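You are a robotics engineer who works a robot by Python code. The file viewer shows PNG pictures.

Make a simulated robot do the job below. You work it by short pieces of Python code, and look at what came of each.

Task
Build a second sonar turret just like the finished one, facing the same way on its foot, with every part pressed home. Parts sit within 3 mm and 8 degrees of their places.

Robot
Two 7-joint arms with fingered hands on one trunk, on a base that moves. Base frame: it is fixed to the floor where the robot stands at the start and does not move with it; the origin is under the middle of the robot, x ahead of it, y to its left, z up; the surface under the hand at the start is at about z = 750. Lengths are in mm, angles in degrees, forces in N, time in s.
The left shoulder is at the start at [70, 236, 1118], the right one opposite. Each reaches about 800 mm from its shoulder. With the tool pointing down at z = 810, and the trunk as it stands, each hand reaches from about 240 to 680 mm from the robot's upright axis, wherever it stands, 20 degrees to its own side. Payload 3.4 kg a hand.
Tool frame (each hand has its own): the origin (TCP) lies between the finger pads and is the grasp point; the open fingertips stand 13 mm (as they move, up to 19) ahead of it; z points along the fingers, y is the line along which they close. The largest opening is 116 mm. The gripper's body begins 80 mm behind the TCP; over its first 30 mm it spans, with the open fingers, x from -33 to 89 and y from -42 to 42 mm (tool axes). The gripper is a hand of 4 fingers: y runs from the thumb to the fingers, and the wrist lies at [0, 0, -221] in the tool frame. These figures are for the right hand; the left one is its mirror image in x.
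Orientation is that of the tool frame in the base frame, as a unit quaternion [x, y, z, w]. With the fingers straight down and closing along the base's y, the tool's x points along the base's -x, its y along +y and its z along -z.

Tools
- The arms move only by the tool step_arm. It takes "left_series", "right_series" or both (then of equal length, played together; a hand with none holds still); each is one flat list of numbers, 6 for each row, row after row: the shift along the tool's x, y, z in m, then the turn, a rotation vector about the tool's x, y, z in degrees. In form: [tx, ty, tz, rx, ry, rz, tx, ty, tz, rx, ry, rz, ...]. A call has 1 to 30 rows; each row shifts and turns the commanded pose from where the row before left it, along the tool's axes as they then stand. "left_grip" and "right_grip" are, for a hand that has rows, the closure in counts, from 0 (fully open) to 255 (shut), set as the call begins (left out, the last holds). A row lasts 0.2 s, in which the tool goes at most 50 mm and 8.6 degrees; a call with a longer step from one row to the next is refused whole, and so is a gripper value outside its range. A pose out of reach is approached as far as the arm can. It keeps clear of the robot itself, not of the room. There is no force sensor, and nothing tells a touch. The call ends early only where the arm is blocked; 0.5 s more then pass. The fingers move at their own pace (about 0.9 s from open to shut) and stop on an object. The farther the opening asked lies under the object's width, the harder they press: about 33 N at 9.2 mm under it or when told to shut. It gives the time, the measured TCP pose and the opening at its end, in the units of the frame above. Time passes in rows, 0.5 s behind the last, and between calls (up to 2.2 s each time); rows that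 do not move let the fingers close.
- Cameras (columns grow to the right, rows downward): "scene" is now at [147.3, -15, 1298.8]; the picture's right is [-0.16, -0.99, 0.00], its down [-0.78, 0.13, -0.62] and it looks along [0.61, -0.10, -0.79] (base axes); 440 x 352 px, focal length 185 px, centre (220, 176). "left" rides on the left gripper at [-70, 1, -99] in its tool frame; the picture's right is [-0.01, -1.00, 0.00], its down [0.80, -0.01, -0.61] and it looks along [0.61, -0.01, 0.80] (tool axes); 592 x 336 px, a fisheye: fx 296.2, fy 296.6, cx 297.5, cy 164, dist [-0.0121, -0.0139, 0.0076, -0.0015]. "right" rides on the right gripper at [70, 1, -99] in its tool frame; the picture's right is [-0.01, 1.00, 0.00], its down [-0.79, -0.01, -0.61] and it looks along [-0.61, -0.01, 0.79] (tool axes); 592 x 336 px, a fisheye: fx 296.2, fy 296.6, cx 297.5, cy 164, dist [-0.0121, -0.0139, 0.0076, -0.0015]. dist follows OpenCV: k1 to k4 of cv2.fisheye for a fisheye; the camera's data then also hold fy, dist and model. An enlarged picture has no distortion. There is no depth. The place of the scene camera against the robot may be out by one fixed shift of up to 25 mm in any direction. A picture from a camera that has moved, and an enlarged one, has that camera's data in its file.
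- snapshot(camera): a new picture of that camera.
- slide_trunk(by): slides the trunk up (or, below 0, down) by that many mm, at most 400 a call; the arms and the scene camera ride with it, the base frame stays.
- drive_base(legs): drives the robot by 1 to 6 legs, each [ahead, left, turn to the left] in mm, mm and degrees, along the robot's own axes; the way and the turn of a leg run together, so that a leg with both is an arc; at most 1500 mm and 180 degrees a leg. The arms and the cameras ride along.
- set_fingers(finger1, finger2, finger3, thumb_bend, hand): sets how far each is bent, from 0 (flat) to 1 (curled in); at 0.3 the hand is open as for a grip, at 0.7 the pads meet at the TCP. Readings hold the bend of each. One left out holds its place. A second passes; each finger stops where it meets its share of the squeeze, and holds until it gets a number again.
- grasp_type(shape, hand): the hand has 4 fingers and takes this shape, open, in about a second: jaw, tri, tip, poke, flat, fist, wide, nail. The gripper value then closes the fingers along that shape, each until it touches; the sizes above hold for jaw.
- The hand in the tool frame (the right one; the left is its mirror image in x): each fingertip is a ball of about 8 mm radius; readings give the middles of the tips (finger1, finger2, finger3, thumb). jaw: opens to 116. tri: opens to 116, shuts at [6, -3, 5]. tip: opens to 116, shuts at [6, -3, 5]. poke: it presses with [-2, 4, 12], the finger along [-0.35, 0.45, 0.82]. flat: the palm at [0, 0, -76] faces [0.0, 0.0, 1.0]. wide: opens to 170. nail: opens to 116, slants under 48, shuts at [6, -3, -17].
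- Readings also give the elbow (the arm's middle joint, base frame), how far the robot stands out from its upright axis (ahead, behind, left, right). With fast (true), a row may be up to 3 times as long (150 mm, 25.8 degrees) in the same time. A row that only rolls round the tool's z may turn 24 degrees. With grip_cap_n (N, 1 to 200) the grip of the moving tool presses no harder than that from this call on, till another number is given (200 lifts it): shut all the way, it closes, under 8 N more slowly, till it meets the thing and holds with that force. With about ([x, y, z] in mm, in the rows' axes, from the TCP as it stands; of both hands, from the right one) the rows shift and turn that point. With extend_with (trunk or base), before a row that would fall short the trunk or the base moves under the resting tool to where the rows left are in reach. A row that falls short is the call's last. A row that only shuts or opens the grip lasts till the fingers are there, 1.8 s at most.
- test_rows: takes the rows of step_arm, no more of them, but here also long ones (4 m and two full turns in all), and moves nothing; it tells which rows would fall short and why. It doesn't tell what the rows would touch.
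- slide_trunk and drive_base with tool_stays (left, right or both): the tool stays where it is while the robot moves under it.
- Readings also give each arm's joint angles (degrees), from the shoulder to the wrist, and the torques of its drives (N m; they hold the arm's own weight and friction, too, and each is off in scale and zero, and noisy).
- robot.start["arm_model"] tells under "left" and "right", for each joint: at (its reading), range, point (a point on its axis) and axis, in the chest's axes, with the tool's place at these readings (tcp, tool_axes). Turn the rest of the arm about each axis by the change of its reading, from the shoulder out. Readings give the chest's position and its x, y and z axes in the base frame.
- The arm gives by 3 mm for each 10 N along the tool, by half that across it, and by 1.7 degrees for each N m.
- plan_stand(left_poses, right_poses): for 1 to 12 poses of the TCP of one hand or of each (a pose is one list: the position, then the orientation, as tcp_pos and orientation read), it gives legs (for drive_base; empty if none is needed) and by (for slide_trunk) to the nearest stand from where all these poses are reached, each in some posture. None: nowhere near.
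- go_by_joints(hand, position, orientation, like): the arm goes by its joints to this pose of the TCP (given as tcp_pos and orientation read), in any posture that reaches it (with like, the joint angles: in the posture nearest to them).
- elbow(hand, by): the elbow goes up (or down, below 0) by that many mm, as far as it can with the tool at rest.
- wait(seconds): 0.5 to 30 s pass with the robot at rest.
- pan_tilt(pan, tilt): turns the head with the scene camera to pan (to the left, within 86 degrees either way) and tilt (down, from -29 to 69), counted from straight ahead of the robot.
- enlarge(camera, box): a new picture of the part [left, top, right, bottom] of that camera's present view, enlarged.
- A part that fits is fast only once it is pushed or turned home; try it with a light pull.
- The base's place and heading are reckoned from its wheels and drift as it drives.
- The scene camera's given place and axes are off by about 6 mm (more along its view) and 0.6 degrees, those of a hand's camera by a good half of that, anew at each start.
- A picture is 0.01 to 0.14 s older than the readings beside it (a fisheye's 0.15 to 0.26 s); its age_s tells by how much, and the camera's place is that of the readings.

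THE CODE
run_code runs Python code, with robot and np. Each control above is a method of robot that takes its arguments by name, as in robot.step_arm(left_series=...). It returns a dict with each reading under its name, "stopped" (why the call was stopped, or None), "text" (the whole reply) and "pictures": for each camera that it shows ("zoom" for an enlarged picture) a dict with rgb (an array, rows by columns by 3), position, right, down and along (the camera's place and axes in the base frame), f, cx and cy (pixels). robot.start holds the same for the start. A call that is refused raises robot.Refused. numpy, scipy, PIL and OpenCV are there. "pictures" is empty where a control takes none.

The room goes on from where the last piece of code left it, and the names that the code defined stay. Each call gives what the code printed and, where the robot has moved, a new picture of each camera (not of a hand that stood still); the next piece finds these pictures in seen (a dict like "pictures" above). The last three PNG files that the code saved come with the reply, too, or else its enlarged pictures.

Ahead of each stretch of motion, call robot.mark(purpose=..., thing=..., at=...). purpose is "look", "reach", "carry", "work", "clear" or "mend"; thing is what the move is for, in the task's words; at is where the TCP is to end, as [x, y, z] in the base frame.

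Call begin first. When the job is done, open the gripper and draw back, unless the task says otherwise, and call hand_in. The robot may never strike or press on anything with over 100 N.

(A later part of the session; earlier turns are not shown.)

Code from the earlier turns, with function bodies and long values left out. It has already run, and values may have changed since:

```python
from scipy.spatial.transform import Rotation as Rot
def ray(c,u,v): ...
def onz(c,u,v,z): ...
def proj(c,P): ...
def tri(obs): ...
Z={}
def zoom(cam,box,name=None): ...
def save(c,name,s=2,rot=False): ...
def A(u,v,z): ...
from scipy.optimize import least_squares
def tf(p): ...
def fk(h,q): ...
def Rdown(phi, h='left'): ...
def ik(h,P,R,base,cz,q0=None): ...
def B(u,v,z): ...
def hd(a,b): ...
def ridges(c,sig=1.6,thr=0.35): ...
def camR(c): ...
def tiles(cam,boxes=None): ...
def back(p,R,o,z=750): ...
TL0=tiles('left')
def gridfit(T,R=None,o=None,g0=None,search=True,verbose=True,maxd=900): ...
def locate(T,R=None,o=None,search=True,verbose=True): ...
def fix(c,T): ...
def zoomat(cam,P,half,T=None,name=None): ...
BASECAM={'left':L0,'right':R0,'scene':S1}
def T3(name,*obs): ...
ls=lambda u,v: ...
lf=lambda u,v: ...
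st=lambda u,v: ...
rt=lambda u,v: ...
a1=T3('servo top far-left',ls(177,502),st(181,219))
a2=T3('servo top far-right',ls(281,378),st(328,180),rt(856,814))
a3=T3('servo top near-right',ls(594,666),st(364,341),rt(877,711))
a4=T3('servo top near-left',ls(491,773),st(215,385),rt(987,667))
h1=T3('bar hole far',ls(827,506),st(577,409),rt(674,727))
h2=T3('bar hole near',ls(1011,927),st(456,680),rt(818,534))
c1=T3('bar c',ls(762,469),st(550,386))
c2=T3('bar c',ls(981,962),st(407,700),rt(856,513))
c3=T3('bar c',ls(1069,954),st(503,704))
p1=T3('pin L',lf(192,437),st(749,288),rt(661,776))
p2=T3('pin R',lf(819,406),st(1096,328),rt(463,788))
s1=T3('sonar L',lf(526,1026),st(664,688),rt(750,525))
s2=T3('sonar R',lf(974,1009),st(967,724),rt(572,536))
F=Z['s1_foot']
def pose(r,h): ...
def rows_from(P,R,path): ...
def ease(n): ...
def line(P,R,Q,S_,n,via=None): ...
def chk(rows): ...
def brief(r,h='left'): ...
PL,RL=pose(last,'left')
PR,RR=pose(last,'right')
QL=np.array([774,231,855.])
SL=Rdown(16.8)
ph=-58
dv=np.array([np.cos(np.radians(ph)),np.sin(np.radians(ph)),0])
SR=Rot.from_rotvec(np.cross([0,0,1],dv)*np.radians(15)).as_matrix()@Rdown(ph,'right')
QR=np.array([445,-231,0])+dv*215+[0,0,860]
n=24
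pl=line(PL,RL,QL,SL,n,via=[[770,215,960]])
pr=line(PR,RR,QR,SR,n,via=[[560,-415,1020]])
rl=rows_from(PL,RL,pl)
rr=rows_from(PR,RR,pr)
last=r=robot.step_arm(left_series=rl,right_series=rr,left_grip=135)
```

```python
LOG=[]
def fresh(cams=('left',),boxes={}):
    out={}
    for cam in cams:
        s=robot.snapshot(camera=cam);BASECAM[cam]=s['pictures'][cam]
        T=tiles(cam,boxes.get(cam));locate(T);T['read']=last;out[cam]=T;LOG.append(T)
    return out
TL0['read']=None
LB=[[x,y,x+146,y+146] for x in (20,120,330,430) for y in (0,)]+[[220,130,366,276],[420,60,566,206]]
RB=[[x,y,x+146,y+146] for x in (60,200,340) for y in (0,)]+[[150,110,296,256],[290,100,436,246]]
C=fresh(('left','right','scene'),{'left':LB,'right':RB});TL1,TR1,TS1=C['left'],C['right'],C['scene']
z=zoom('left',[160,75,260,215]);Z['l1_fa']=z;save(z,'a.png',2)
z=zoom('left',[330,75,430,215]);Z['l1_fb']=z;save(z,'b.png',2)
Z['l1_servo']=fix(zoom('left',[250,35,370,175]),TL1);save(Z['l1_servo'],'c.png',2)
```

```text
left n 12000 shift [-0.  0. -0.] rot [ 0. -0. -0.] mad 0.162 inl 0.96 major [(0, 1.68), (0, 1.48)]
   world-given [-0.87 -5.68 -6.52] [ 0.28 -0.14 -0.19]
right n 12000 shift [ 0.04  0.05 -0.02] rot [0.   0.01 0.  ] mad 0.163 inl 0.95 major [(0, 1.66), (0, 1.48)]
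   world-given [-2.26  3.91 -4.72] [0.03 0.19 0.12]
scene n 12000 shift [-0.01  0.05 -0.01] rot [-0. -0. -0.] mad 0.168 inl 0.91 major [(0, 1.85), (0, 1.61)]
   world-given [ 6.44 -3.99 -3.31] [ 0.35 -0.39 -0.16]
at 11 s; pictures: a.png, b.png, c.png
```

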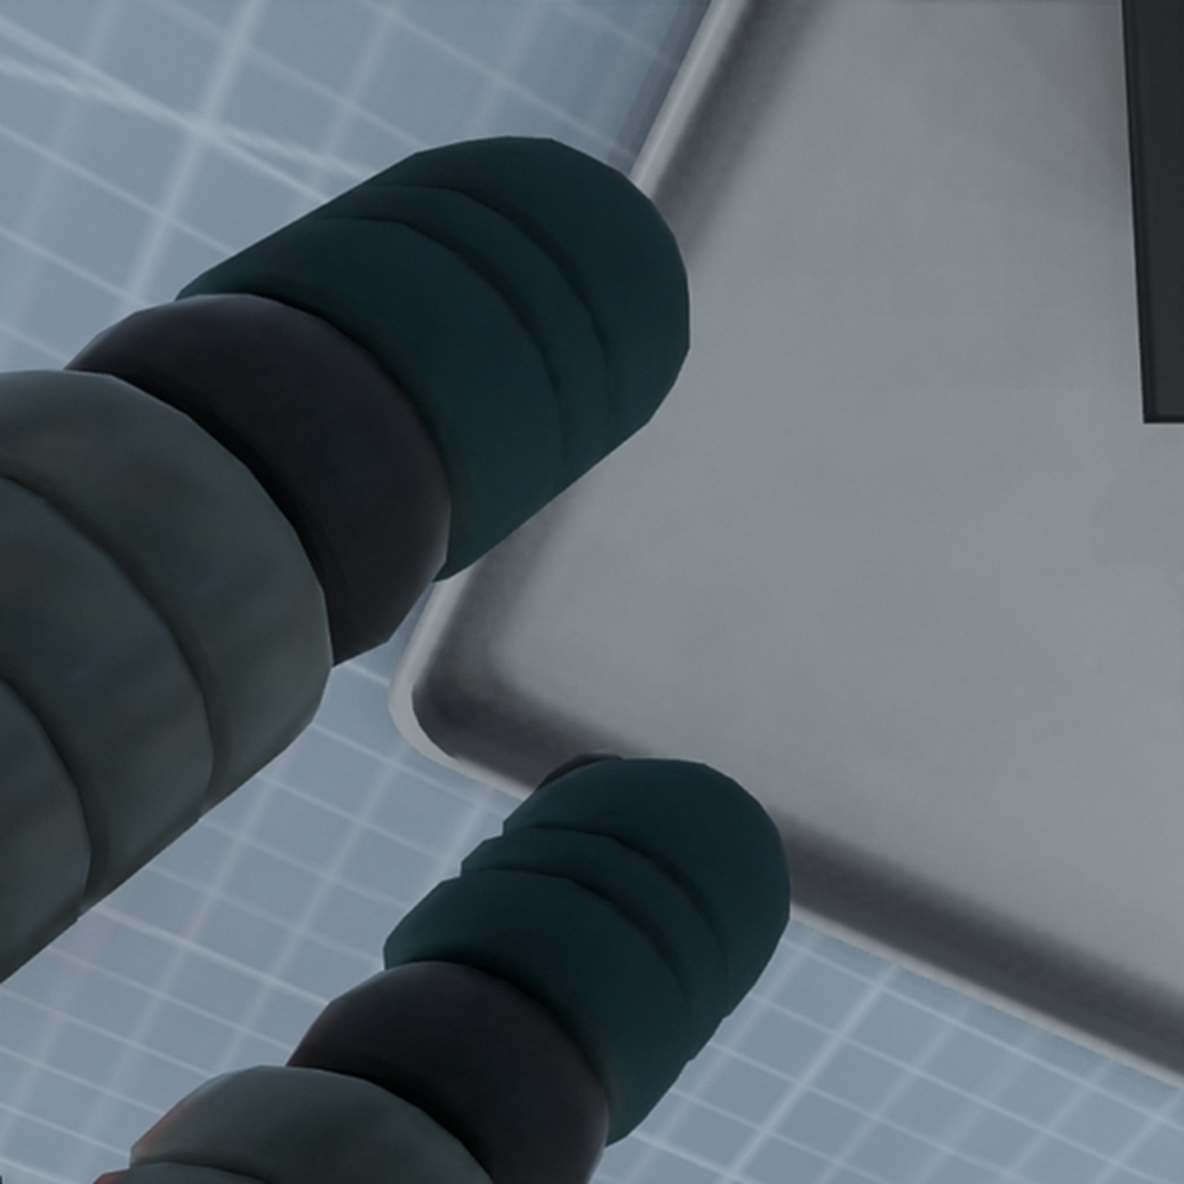

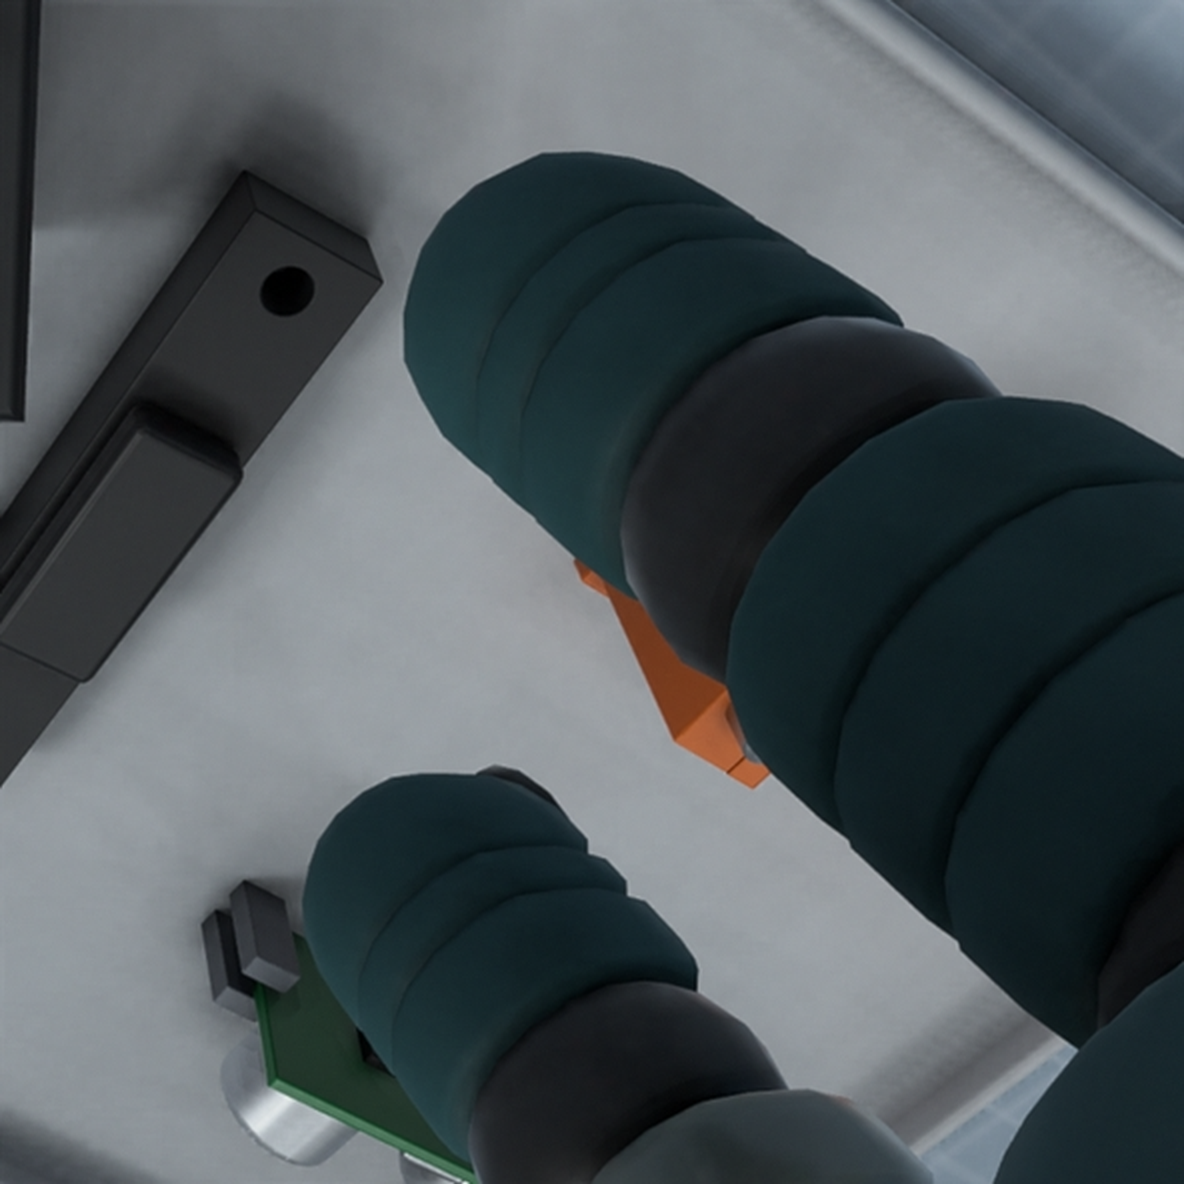

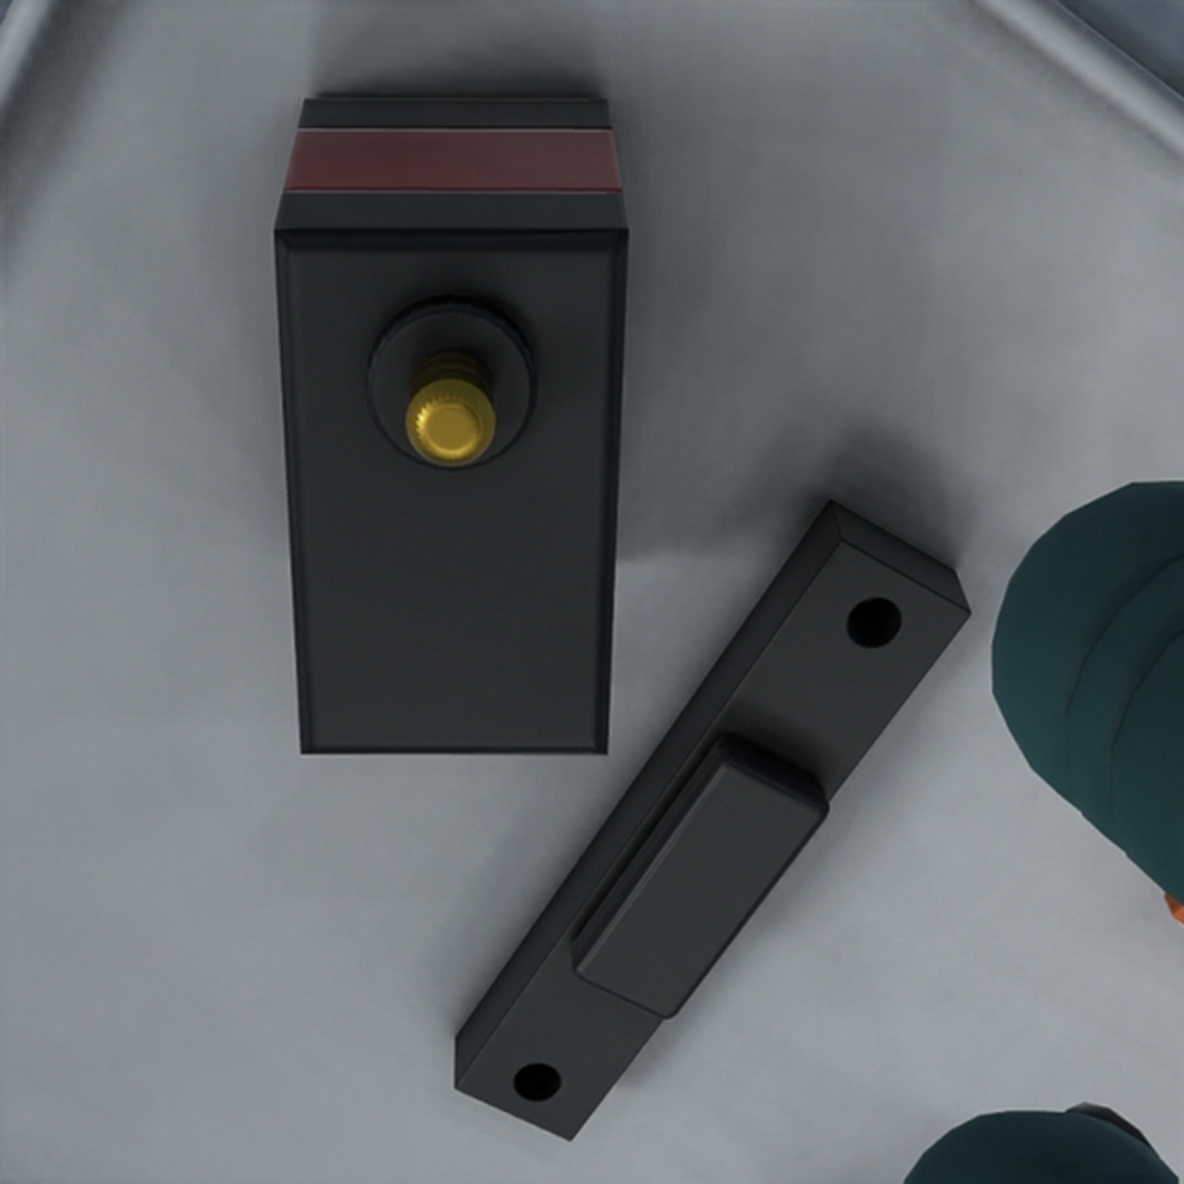

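```python
sil={('l1_fa',-19,1):[(510,136),(553,139),(617,168),(655,203),(683,255),(689,290),(689,348),(668,392)],
('l1_fa',19,1):[(705,764),(750,793),(778,830),(790,880),(789,918),(770,960)],
('l1_fb',-19,-1):[(590,152),(543,154),(475,186),(440,228),(415,275),(404,320),(406,360),(425,402)],
('l1_fb',19,-1):[(390,778),(350,802),(320,838),(305,885),(306,925),(325,975)]}
Pt,Rt=pose(last,'left')
print('nominal cam in tool',Rt.T@(TL1['o']-Pt),Rt.T@TL1['R'])
def f(x,fr=None):
    out=[]
    for (n,tx,sy),pts in sil.items():
        c=fix(Z[n],TL1);Cc=x[:3]+Rt@Rot.from_euler('z',x[4],degrees=True).as_matrix()@[tx,sy*34.5,5]
        for u,v in pts:
            o,d=ray(c,u/2,v/2);out.append(np.linalg.norm(np.cross(Cc-o,d))-(x[3] if fr is None else fr))
    return np.array(out)
for fr in (None,8,):
    s=least_squares(f,np.r_[Pt,8,0],args=(fr,));print(s.x,s.fun.std(),'world-read',s.x[:3]-Pt,'cam in tool',Rt.T@(TL1['ow']-s.x[:3]))
l1=lambda u,v:('l1_servo',2,u,v)
a1=T3('servo top far-left',ls(177,502),st(181,219),l1(274,229))
a2=T3('servo top far-right',ls(281,378),st(328,180),l1(629,229))
a3=T3('servo top near-right',ls(594,666),st(364,341),l1(608,754))
a4=T3('servo top near-left',ls(491,773),st(215,385),l1(301,754))
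sh=T3('shaft',ls(256,535),st(234,200),l1(451,429))
print(hd(a3,a2),hd(a4,a1),hd(a3,a4),hd(a2,a1),(a1+a2+a3+a4)/4)
h1=T3('bar hole far',ls(827,506),st(577,409),l1(874,622));h2=T3('bar hole near',ls(1011,927),st(456,680),l1(537,1082));print(hd(h2,h1),(h1+h2)/2)
save(zoomat('right',[445,-231,775],55,TR1,'r1_foot'),'a.png',2)
save(zoomat('scene',[820,510,800],25,TS1,'s2_fin'),'b.png',2.5)
```

```text
nominal cam in tool [-72.35   1.79 -99.52] [[-0.01  0.79  0.61]
 [-1.   -0.01 -0.01]
 [ 0.   -0.61  0.79]]
[773.82 232.48 852.63   7.12   0.32] 0.2723786810023718 world-read [ 2.52  0.88 -2.37] cam in tool [-67.23  -3.5  -95.32]
[774.95 232.76 855.83   8.     0.35] 0.48416489698918386 world-read [3.65 1.16 0.83] cam in tool [-66.07  -3.42 -92.12]
servo top far-left [789.86 248.29 789.33] [0.15 0.16 0.16]
servo top far-right [796.74 225.52 788.87] [0.08 0.08 0.04]
servo top near-right [758.65 213.87 789.24] [0.09 0.08 0.04]
servo top near-left [751.69 236.57 789.22] [0.08 0.15 0.19]
shaft [783.56 234.16 798.66] [0.13 0.25 0.14]
(17.0, 39.8) (17.1, 39.9) (107.0, 23.7) (106.8, 23.8) [774.23 231.06 789.17]
bar hole far [764.46 190.09 762.92] [0.08 0.07 0.02]
bar hole near [707.84 202.7  762.77] [0.06 0.07 0.05]
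(-12.6, 58.0) [736.15 196.4  762.85]
at 11 s; pictures: a.png, b.png
```

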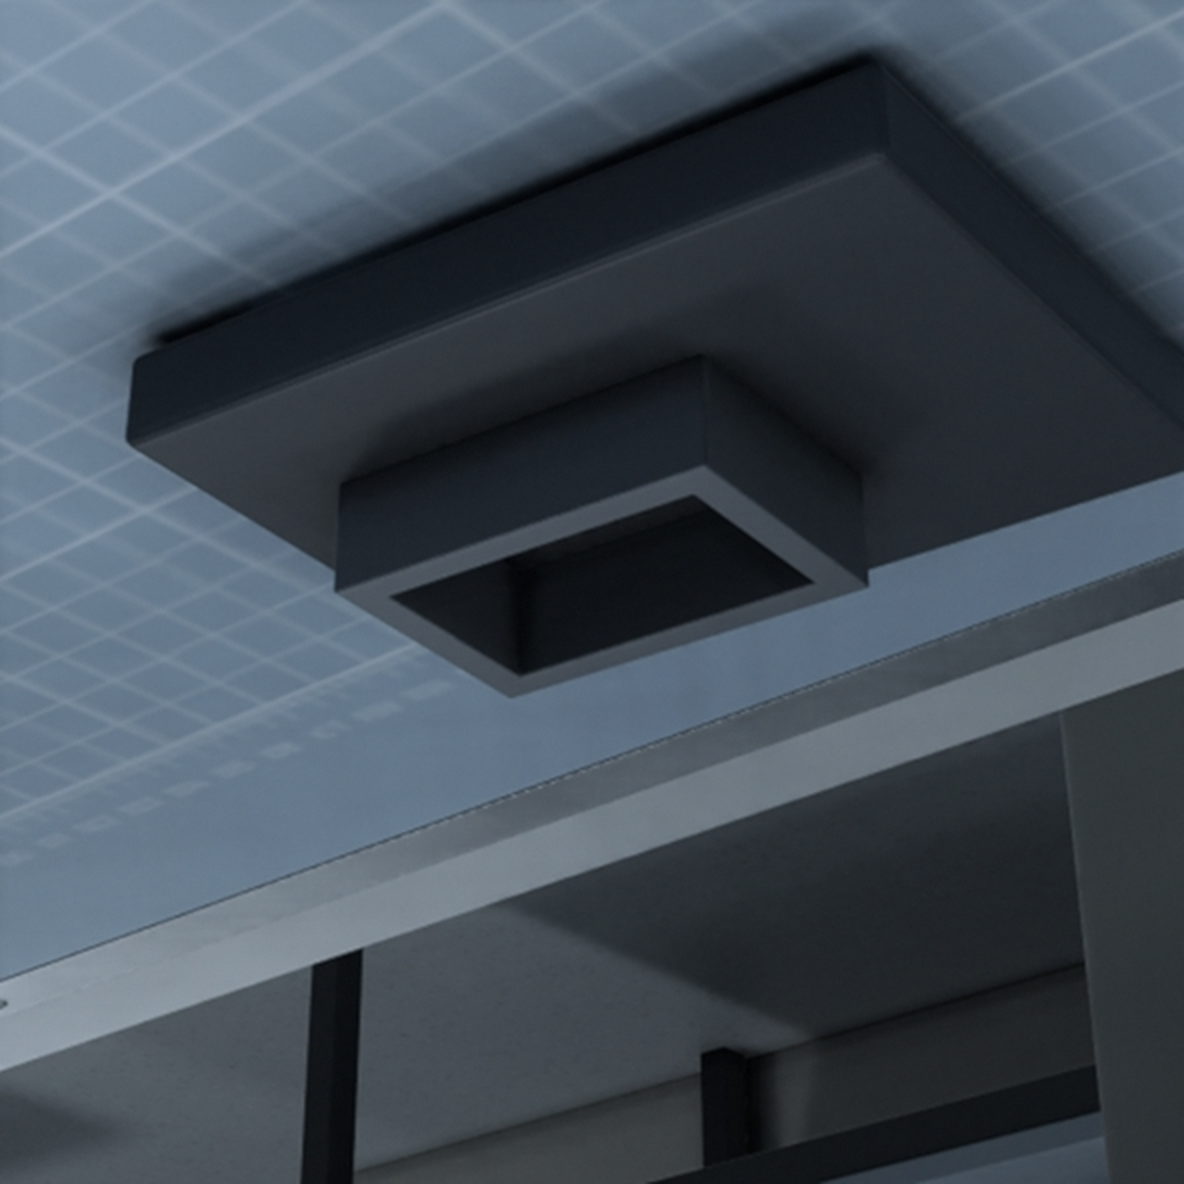

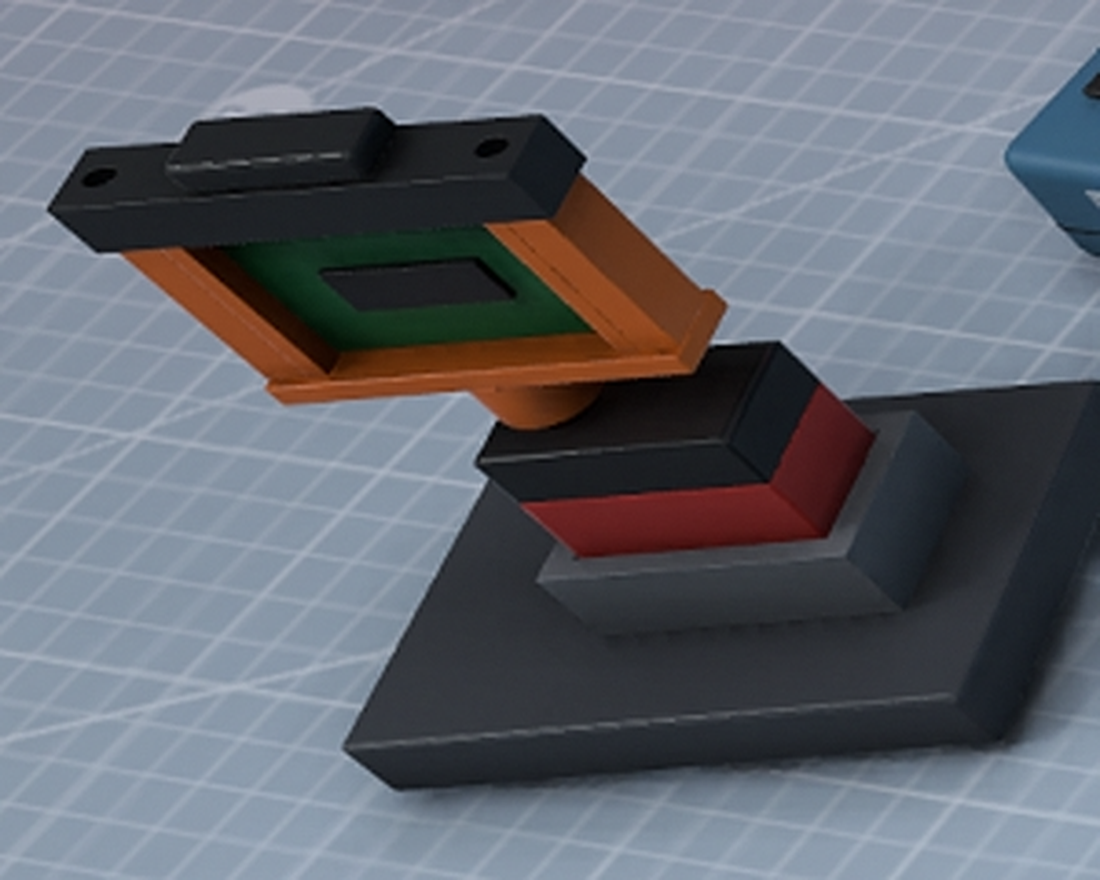

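```python
Mn=np.array([[-0.0085,-1,-0.0005],[0.7954,-0.0065,-0.606],[0.606,-0.0055,0.7954]]).T;u_,_,v_=np.linalg.svd(Mn);RN=u_@v_
XC=np.array([-67,-3.5,-94.8])
def tcpw(T):
    Rt=T['R']@RN.T;return T['ow']-Rt@XC,Rt
def tcpb(c):
    Rt=camR(c)@RN.T;return np.array(c['position'])-Rt@[-70,1,-99],Rt
def show(P,R,n=''): print(n,P,'phi %.2f'%np.degrees(np.arctan2(-R[1,0],-R[0,0])),'tilt xy (deg)',np.degrees(R[:2,2]))
show(*tcpw(TL1),'world');show(*tcpb(BASECAM['left']),'base')
rf=lambda u,v:('r1_foot',2,u,v);sf=lambda u,v:('s1_foot',3,u,v)
k=[T3('in far-left',rf(389,598),sf(431,268)),T3('in far-right',rf(693,494),sf(805,372)),T3('in near-right',rf(814,581),sf(773,585)),T3('in near-left',rf(521,676),sf(392,475))]
print(np.mean(k,0),hd(k[1],k[0]),hd(k[2],k[3]),hd(k[3],k[0]),hd(k[2],k[1]))
k=[T3('out far-left',rf(335,591),sf(398,224)),T3('out far-right',rf(705,463),sf(851,346)),T3('out near-right',rf(869,585),sf(810,634)),T3('out near-left',rf(511,697),sf(346,501))]
print(np.mean(k,0),hd(k[1],k[0]),hd(k[2],k[3]),hd(k[3],k[0]),hd(k[2],k[1]))
P,R=tcpw(TL1)
rl=rows_from(P,R,line(P,R,np.array([774.23,231.06,785.5]),Rdown(17.0),6));print(chk(rl))
robot.mark(purpose='reach',thing='servo',at=[774,230,788])
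last=r=robot.step_arm(left_series=rl,left_grip=165);brief(r)
```

```text
world [773.88 232.51 853.27] phi 16.87 tilt xy (deg) [-0.19 -0.25]
base [773.17 233.   855.62] phi 16.87 tilt xy (deg) [-0.19 -0.25]
in far-left [ 463.23 -216.44  778.11] [0.05 0.05]
in far-right [ 446.74 -254.06  777.92] [0.02 0.02]
in near-right [ 423.88 -243.94  777.68] [0.09 0.09]
in near-left [ 440.28 -206.56  778.  ] [0.14 0.14]
[ 443.53 -230.25  777.93] (66.3, 41.1) (66.3, 40.8) (-23.3, 25.0) (-23.9, 25.0)
out far-left [ 468.92 -214.18  777.74] [0.05 0.05]
out far-right [ 449.13 -260.    777.73] [0.02 0.02]
out near-right [ 418.14 -246.36  777.73] [0.02 0.02]
out near-left [ 438.17 -200.9   777.87] [0.02 0.02]
[ 443.59 -230.36  777.77] (66.6, 49.9) (66.2, 49.7) (-23.4, 33.5) (-23.7, 33.9)
(6, np.float64(14.6), np.float64(0.1))
left t 12.7 stopped None tcp [772.1 227.1 800.1] phi 16.91 z [ -0.72   2.12 -99.97] open 41.9 
  tips [[-18.9, 27.9, 5.2], [19.1, 28.1, 2.1], [19.8, -28.3, 5.1], [-19.1, -29.1, 4.9]] bend [0.56, 0.57, 0.56, 0.56] 
  q [68.5, 56.8, -74.3, 62.9, -100.1, 83.3, -49.5] tq [-2.44, -1.23, -2.65, 0.9, 1.53, -0.58, 0.17] chest [123.9, -36.5, 1121.8]
at 13 s; pictures: scene, left
```

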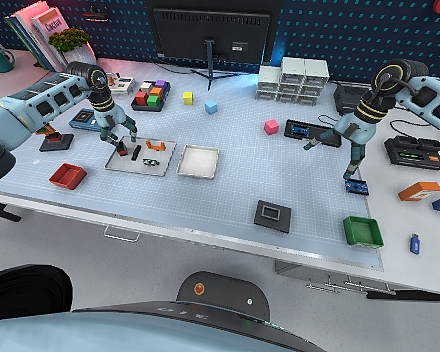

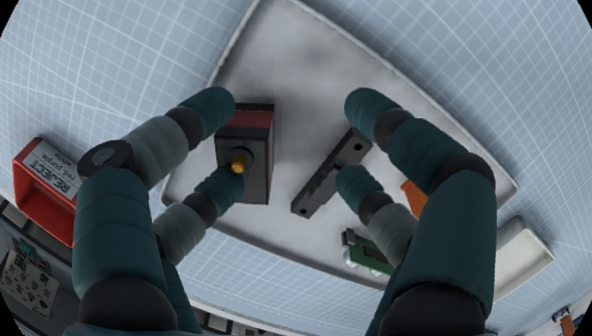

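```python
C=fresh(('left','scene'),{'left':LB});TL2,TS2=C['left'],C['scene']
show(*tcpw(TL2),'world');show(*tcpb(BASECAM['left']),'base')
Z['l2']=fix(zoom('left',[180,70,400,240]),TL2);save(Z['l2'],'a.png',2)
save(zoomat('scene',[770,235,790],25,TS2,'s2'),'b.png',2.5)
print(np.array(rl).reshape(-1,6)*[1000,1000,1000,1,1,1]);print(last['text'])
```

```text
left n 12000 shift [-0.01  0.07  0.02] rot [-0.   -0.01 -0.  ] mad 0.170 inl 0.95 major [(0, 1.72), (0, 1.41)]
   world-given [-1.01 -3.02 -4.59] [ 0.05 -0.35  0.1 ]
scene n 12000 shift [-0.    0.04  0.01] rot [-0.  0. -0.] mad 0.169 inl 0.92 major [(0, 1.86), (0, 1.62)]
   world-given [ 6.42 -3.97 -3.21] [ 0.35 -0.38 -0.16]
world [773.17 231.01 800.43] phi 16.93 tilt xy (deg) [-0.48  1.26]
base [772.59 228.94 800.72] phi 16.93 tilt xy (deg) [-0.48  1.26]
[[-0.02 -0.14  7.22 -0.02 -0.03 -0.01]
 [-0.03 -0.23 12.11 -0.03 -0.05 -0.02]
 [-0.03 -0.29 14.56 -0.04 -0.05 -0.03]
 [-0.01 -0.3  14.56 -0.04 -0.05 -0.03]
 [-0.   -0.26 12.11 -0.03 -0.05 -0.02]
 [ 0.01 -0.16  7.22 -0.02 -0.03 -0.01]]
time: 12.7
left_tcp_pos: [772.1, 227.1, 800.1]
left_orientation: [-0.147, 0.989, 0.011, -0.002]
left_opening: 41.9
left_shape: jaw
left_bend: [0.56, 0.57, 0.56, 0.56]
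left_fingertips: [[-18.9, 27.9, 5.2], [19.1, 28.1, 2.1], [19.8, -28.3, 5.1], [-19.1, -29.1, 4.9]]
left_joint angles: [68.5, 56.8, -74.3, 62.9, -100.1, 83.3, -49.5]
left_joint torques: [-2.44, -1.23, -2.65, 0.9, 1.53, -0.58, 0.17]
left_elbow: [487.8, 316.5, 1063.7]
right_tcp_pos: [556.6, -415.2, 861.1]
right_orientation: [0.867, -0.48, -0.113, -0.065]
right_opening: 116.0
right_shape: jaw
right_bend: [0.3, 0.3, 0.3, 0.3]
right_fingertips: [[18.8, 66.3, 4.6], [-19.6, 66.7, 5.6], [-19.3, -65.1, 5.3], [19.1, -65.7, 5.7]]
right_joint angles: [82.9, 39.8, -86.9, 70.0, -80.6, 91.9, -20.4]
right_joint torques: [13.86, -0.39, 6.34, 0.74, 0.21, 0.06, -0.05]
right_elbow: [287.9, -500.0, 1098.8]
left joints allow a turn about the tool's z of: [120.0, -220.0]
trunk travel left (down, up): [-625.0, 315.0]
robot x, y, heading: [125.0, -32.6, -18.3]
stands out: [630.0, 263.0, 520.0, 456.0]
chest position: [123.9, -36.5, 1121.8]
chest axes: [[0.9495, -0.3137, 0.0], [0.3137, 0.9495, 0.0021], [-0.0006, -0.002, 1.0]]
head pan, tilt: [12.0, 58.0]
at 13 s; pictures: a.png, b.png
```

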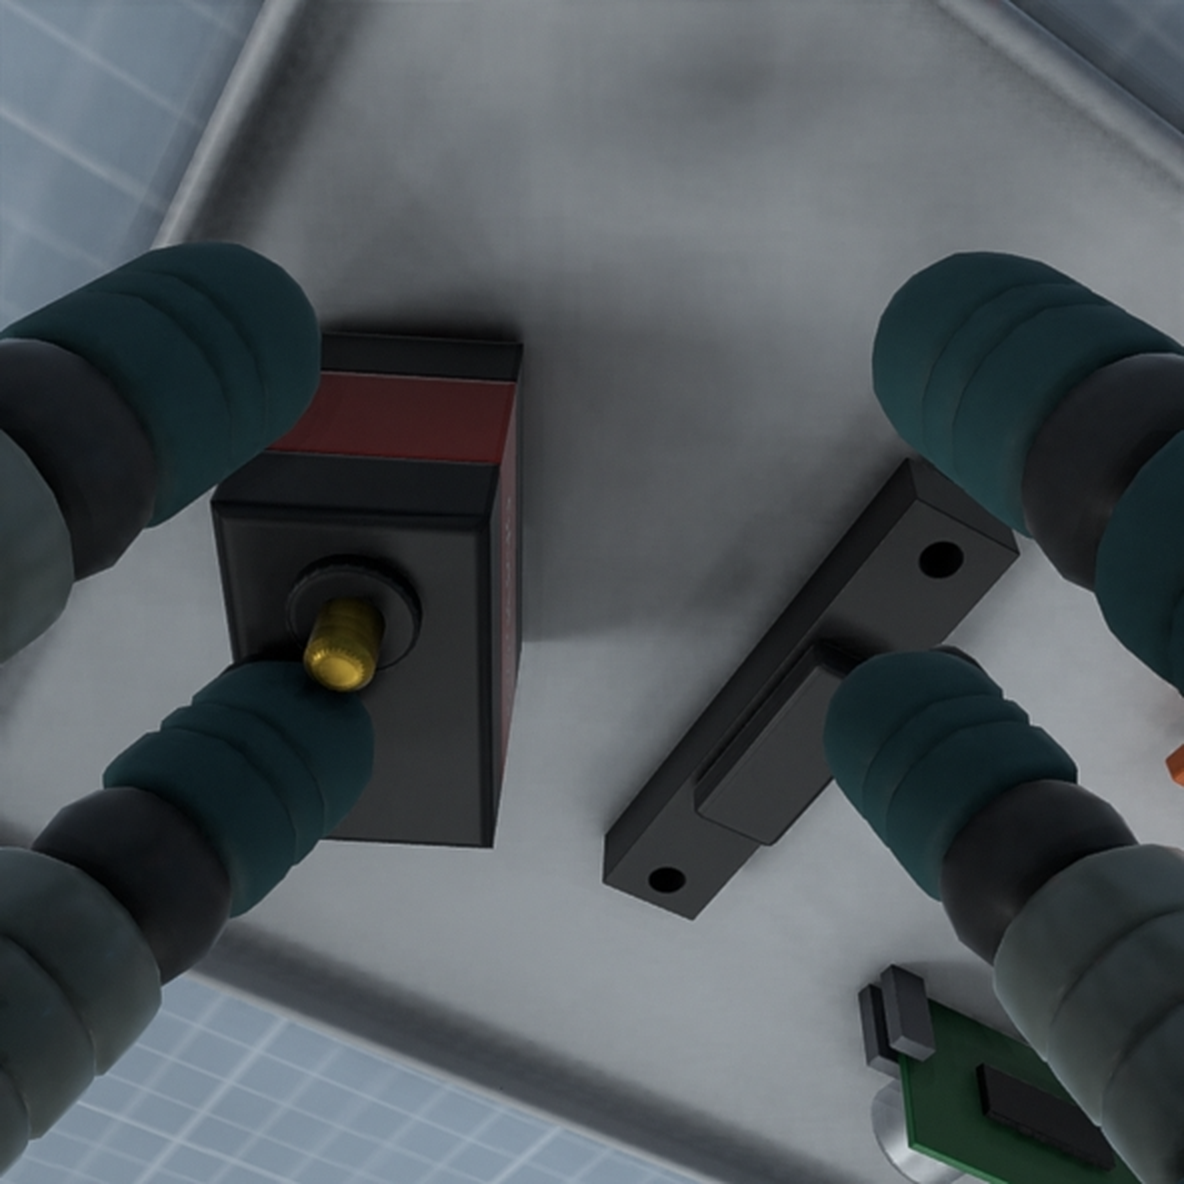

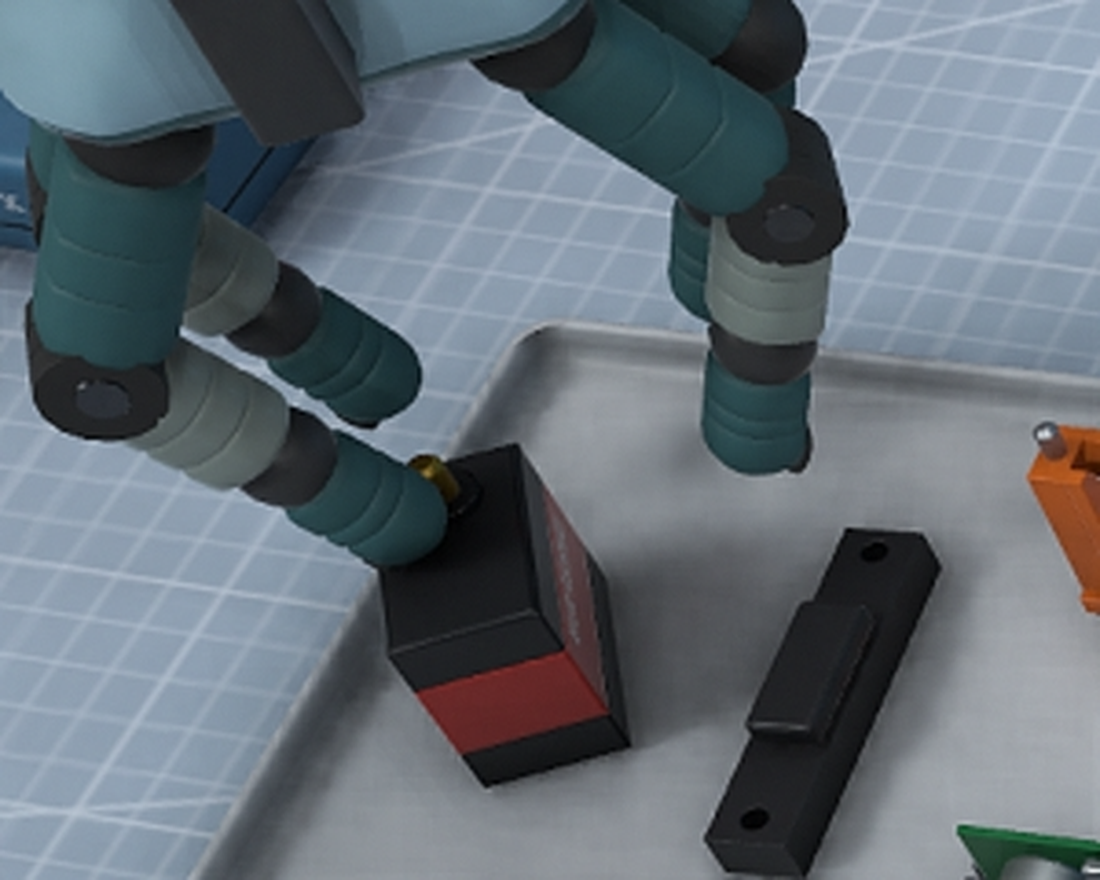

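```python
l2=lambda u,v:('l2',2,u,v);s2=lambda u,v:('s2',2.5,u,v)
a2=T3('far-right',l2(491,516),s2(516,443));a3=T3('near-right',l2(494,848),s2(534,611));sh=T3('shaft',l2(339,670),s2(424,465))
a1=onz(Z['l2'],211/2,501/2,789.2);a4=onz(Z['s2'],387/2.5,652/2.5,789.2);print(a1,a4)
print(hd(a3,a2),hd(a4,a1),hd(a3,a4),hd(a2,a1),(a1+a2+a3+a4)/4)
T3('bar hole far',l2(941,559),s2(874,552));T3('bar hole near',l2(667,880),s2(754,819))
```

```text
far-right [771.06 239.27 788.98] [0.15 0.15]
near-right [732.76 229.58 789.55] [0.44 0.44]
shaft [758.33 247.99 798.41] [0.2 0.2]
[765.2  262.26 789.2 ] [727.07 252.32 789.2 ]
(14.2, 39.5) (14.6, 39.4) (104.1, 23.4) (104.3, 23.7) [749.02 245.86 789.23]
bar hole far [764.37 189.94 762.77] [0. 0.]
bar hole near [707.75 202.5  762.85] [0. 0.]
at 13 s; pictures: none, as the robot has not moved
```

```python
robot.mark(purpose='mend',thing='servo',at=[749,245,823])
P=np.array([774.23,231.06,785.5]);R=Rdown(17.0)
M=P+[0,0,33];Q=np.array([749.0,245.9,822])
path=line(P,R,M,R,3)+line(M,R,Q,Rdown(14.4),3)
last=r=robot.step_arm(left_series=rows_from(P,R,path),left_grip=150);brief(r)
C=fresh(('left',),{'left':LB});TL3=C['left']
show(*tcpw(TL3),'world');show(*tcpb(BASECAM['left']),'base')
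Z['l3']=fix(zoom('left',[210,40,380,210]),TL3);save(Z['l3'],'a.png',2)
```

```text
left t 14.4 stopped None tcp [745.6 242.  823.9] phi 14.59 z [   0.74    0.5  -100.  ] open 47.1 
  tips [[-19.3, 31.8, 5.0], [19.1, 32.4, 5.0], [18.9, -32.0, 4.8], [-19.3, -32.8, 4.6]] bend [0.54, 0.54, 0.54, 0.54] 
  q [67.7, 66.9, -72.8, 77.0, -98.1, 84.3, -47.9] tq [9.69, 4.61, 5.84, 0.49, 0.05, -0.04, -0.09] chest [127.3, -35.4, 1121.2]
left n 12000 shift [ 0.01  0.01 -0.01] rot [-0.  0.  0.] mad 0.171 inl 0.95 major [(0, 1.56), (0, 1.4)]
   world-given [ 3.23 -6.31 -5.24] [ 0.3  -0.31  0.26]
world [750.91 243.29 822.68] phi 14.63 tilt xy (deg) [0.35 0.33]
base [745.94 244.51 823.68] phi 14.63 tilt xy (deg) [0.35 0.33]
at 14 s; pictures: scene, left, a.png
```

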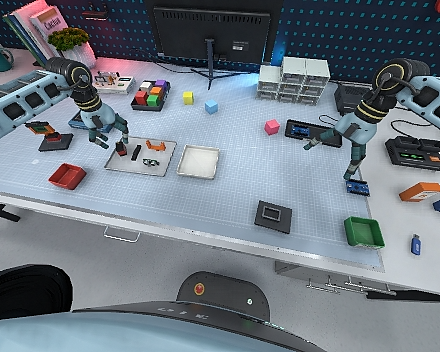

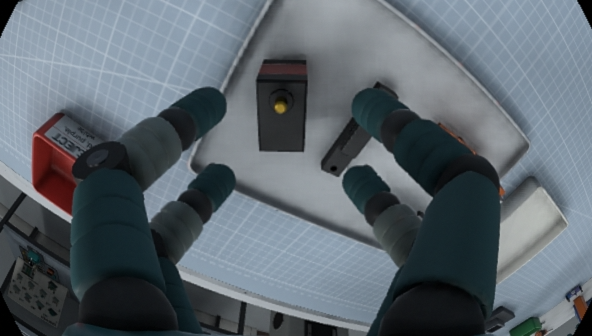

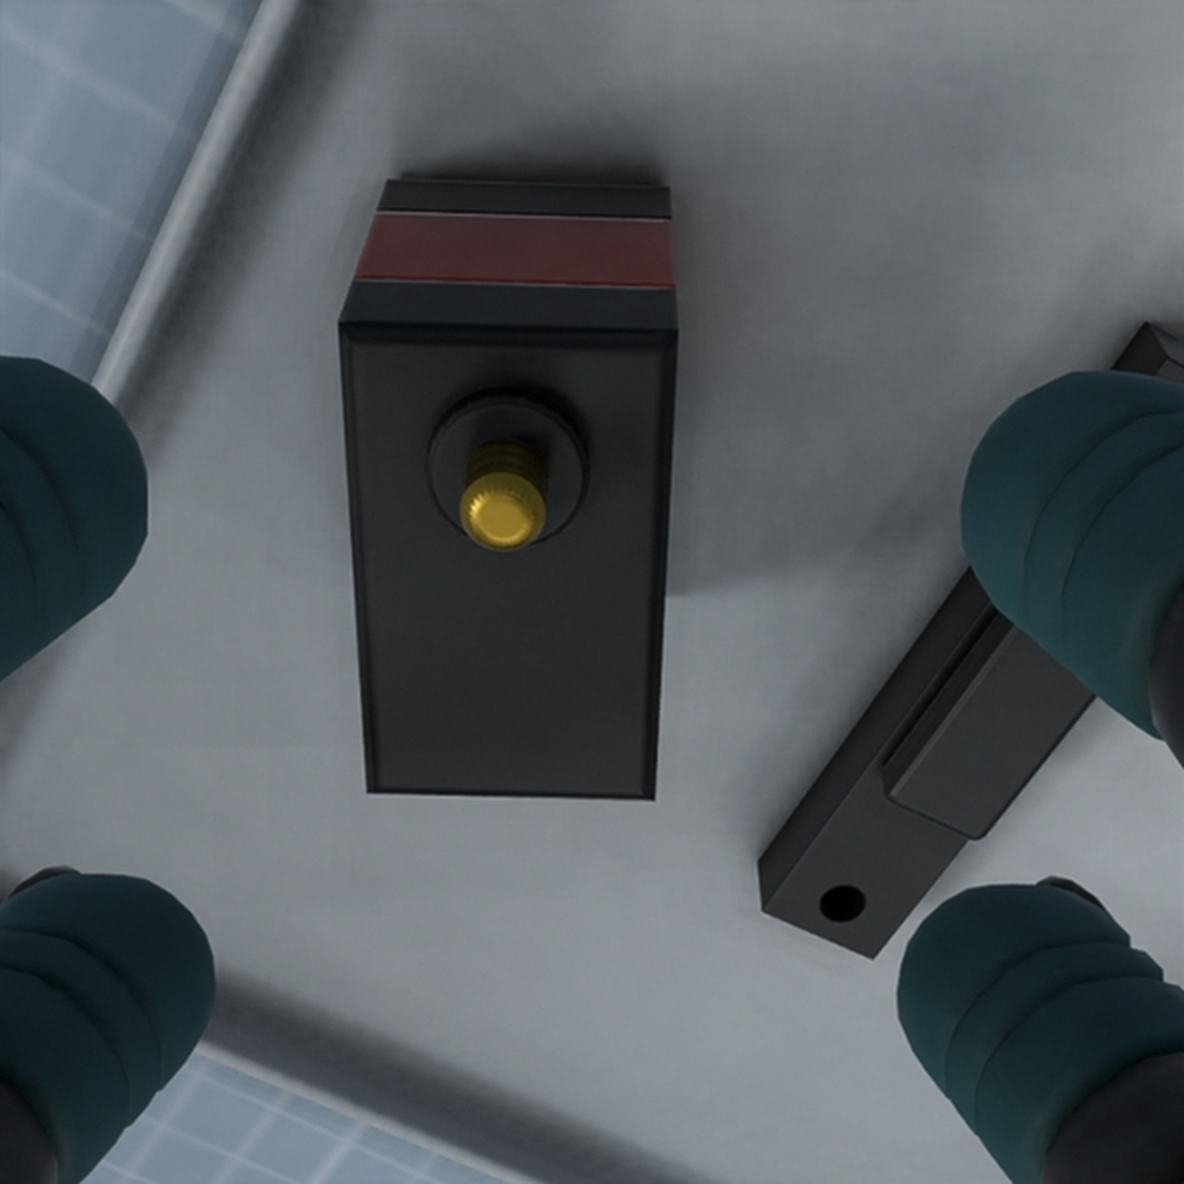

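```python
Ls=[TL0,TL1,TL2,TL3]
RNT=Rot.from_matrix([ (T['R']@RN.T).T@T['Rw'] for T in Ls]).mean().as_matrix()
TC=TL1['Rw'].T@(np.array([773.95,232.55,853.3])-TL1['ow']);print(TC)
def tcpw(T): return T['ow']+T['Rw']@TC,T['Rw']@RNT.T
for T in Ls: show(*tcpw(T))
q=[onz(Z['l3'],u/2,v/2,789.2) for u,v in [(338,322),(678,329),(656,800),(367,793)]]
cen=np.mean(q,0);print(cen,hd(q[3],q[0]),hd(q[2],q[1]),hd(q[1],q[0]),hd(q[2],q[3]))
```

```text
[ -3.54  -3.78 115.95]
 [713.51  10.93 991.63] phi -18.32 tilt xy (deg) [-0.16  0.21]
 [773.95 232.55 853.3 ] phi 16.64 tilt xy (deg) [-0.3  -0.21]
 [773.67 230.34 800.27] phi 17.00 tilt xy (deg) [-0.38  1.07]
 [751.35 242.87 822.52] phi 14.85 tilt xy (deg) [0.4 0.4]
[748.72 246.67 789.2 ] (13.9, 39.9) (14.0, 40.1) (104.3, 23.9) (104.0, 24.0)
at 14 s; pictures: none, as the robot has not moved
```

```python
C=fresh(('left',),{'left':LB});TL3=C['left']
show(*tcpw(TL3),'world');show(*tcpb(BASECAM['left']),'base')
Z['l3']=fix(zoom('left',[210,40,380,210]),TL3);save(Z['l3'],'a.png',2)
s=robot.snapshot(camera='left');print(s['text'],s.keys())
```

```text
left n 12000 shift [ 0.01 -0.02 -0.  ] rot [ 0.  0. -0.] mad 0.167 inl 0.95 major [(0, 1.56), (0, 1.43)]
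   world-given [ 3.24 -6.31 -5.25] [ 0.3  -0.31  0.26]
world [751.36 242.86 822.52] phi 14.85 tilt xy (deg) [0.4 0.4]
base [745.94 244.51 823.68] phi 14.63 tilt xy (deg) [0.35 0.33]
taken dict_keys(['stopped', 'text', 'taken', 'pictures'])
at 14 s; pictures: a.png
```

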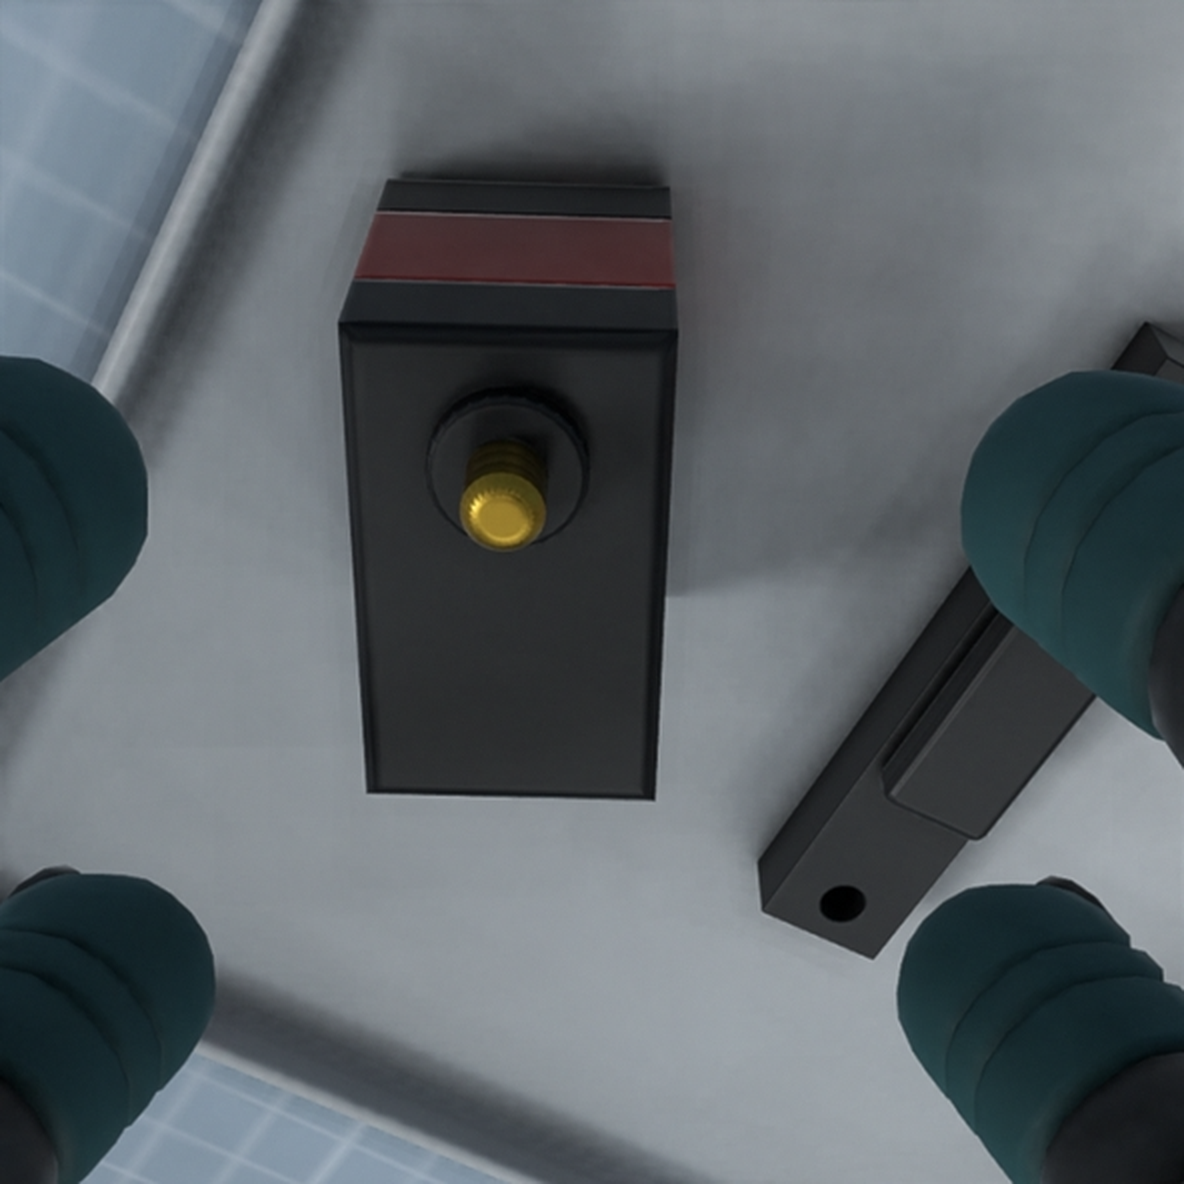

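```python
print(BASECAM['left']['age_s'])
last=r=robot.wait(seconds=0.5);brief(r)
C=fresh(('left',),{'left':LB});TL4=C['left']
show(*tcpw(TL4),'world');show(*tcpb(BASECAM['left']),'base')
Z['l4']=fix(zoom('left',[210,40,380,210]),TL4);save(Z['l4'],'a.png',2)
```

```text
0.249
left t 14.9 stopped None tcp [745.5 242.1 823.8] phi 14.59 z [   0.54    0.47 -100.  ] open 47.1 
  tips [[-19.3, 31.8, 5.0], [19.1, 32.4, 5.0], [18.9, -32.0, 4.8], [-19.3, -32.8, 4.6]] bend [0.54, 0.54, 0.54, 0.54] 
  q [67.7, 66.8, -72.8, 76.8, -98.1, 84.4, -48.0] tq [10.47, 3.44, 5.93, 0.82, -0.01, -0.07, 0.0] chest [127.5, -35.4, 1121.2]
left n 12000 shift [-0.02 -0.02  0.03] rot [ 0.   -0.01 -0.  ] mad 0.169 inl 0.94 major [(0, 1.59), (0, 1.4)]
   world-given [-1.13 -4.61 -5.86] [ 0.28 -0.26 -0.01]
world [747.57 244.91 823.26] phi 14.60 tilt xy (deg) [0.19 0.38]
base [746.65 244.59 824.98] phi 14.65 tilt xy (deg) [0.19 0.33]
at 15 s; pictures: scene, a.png
```

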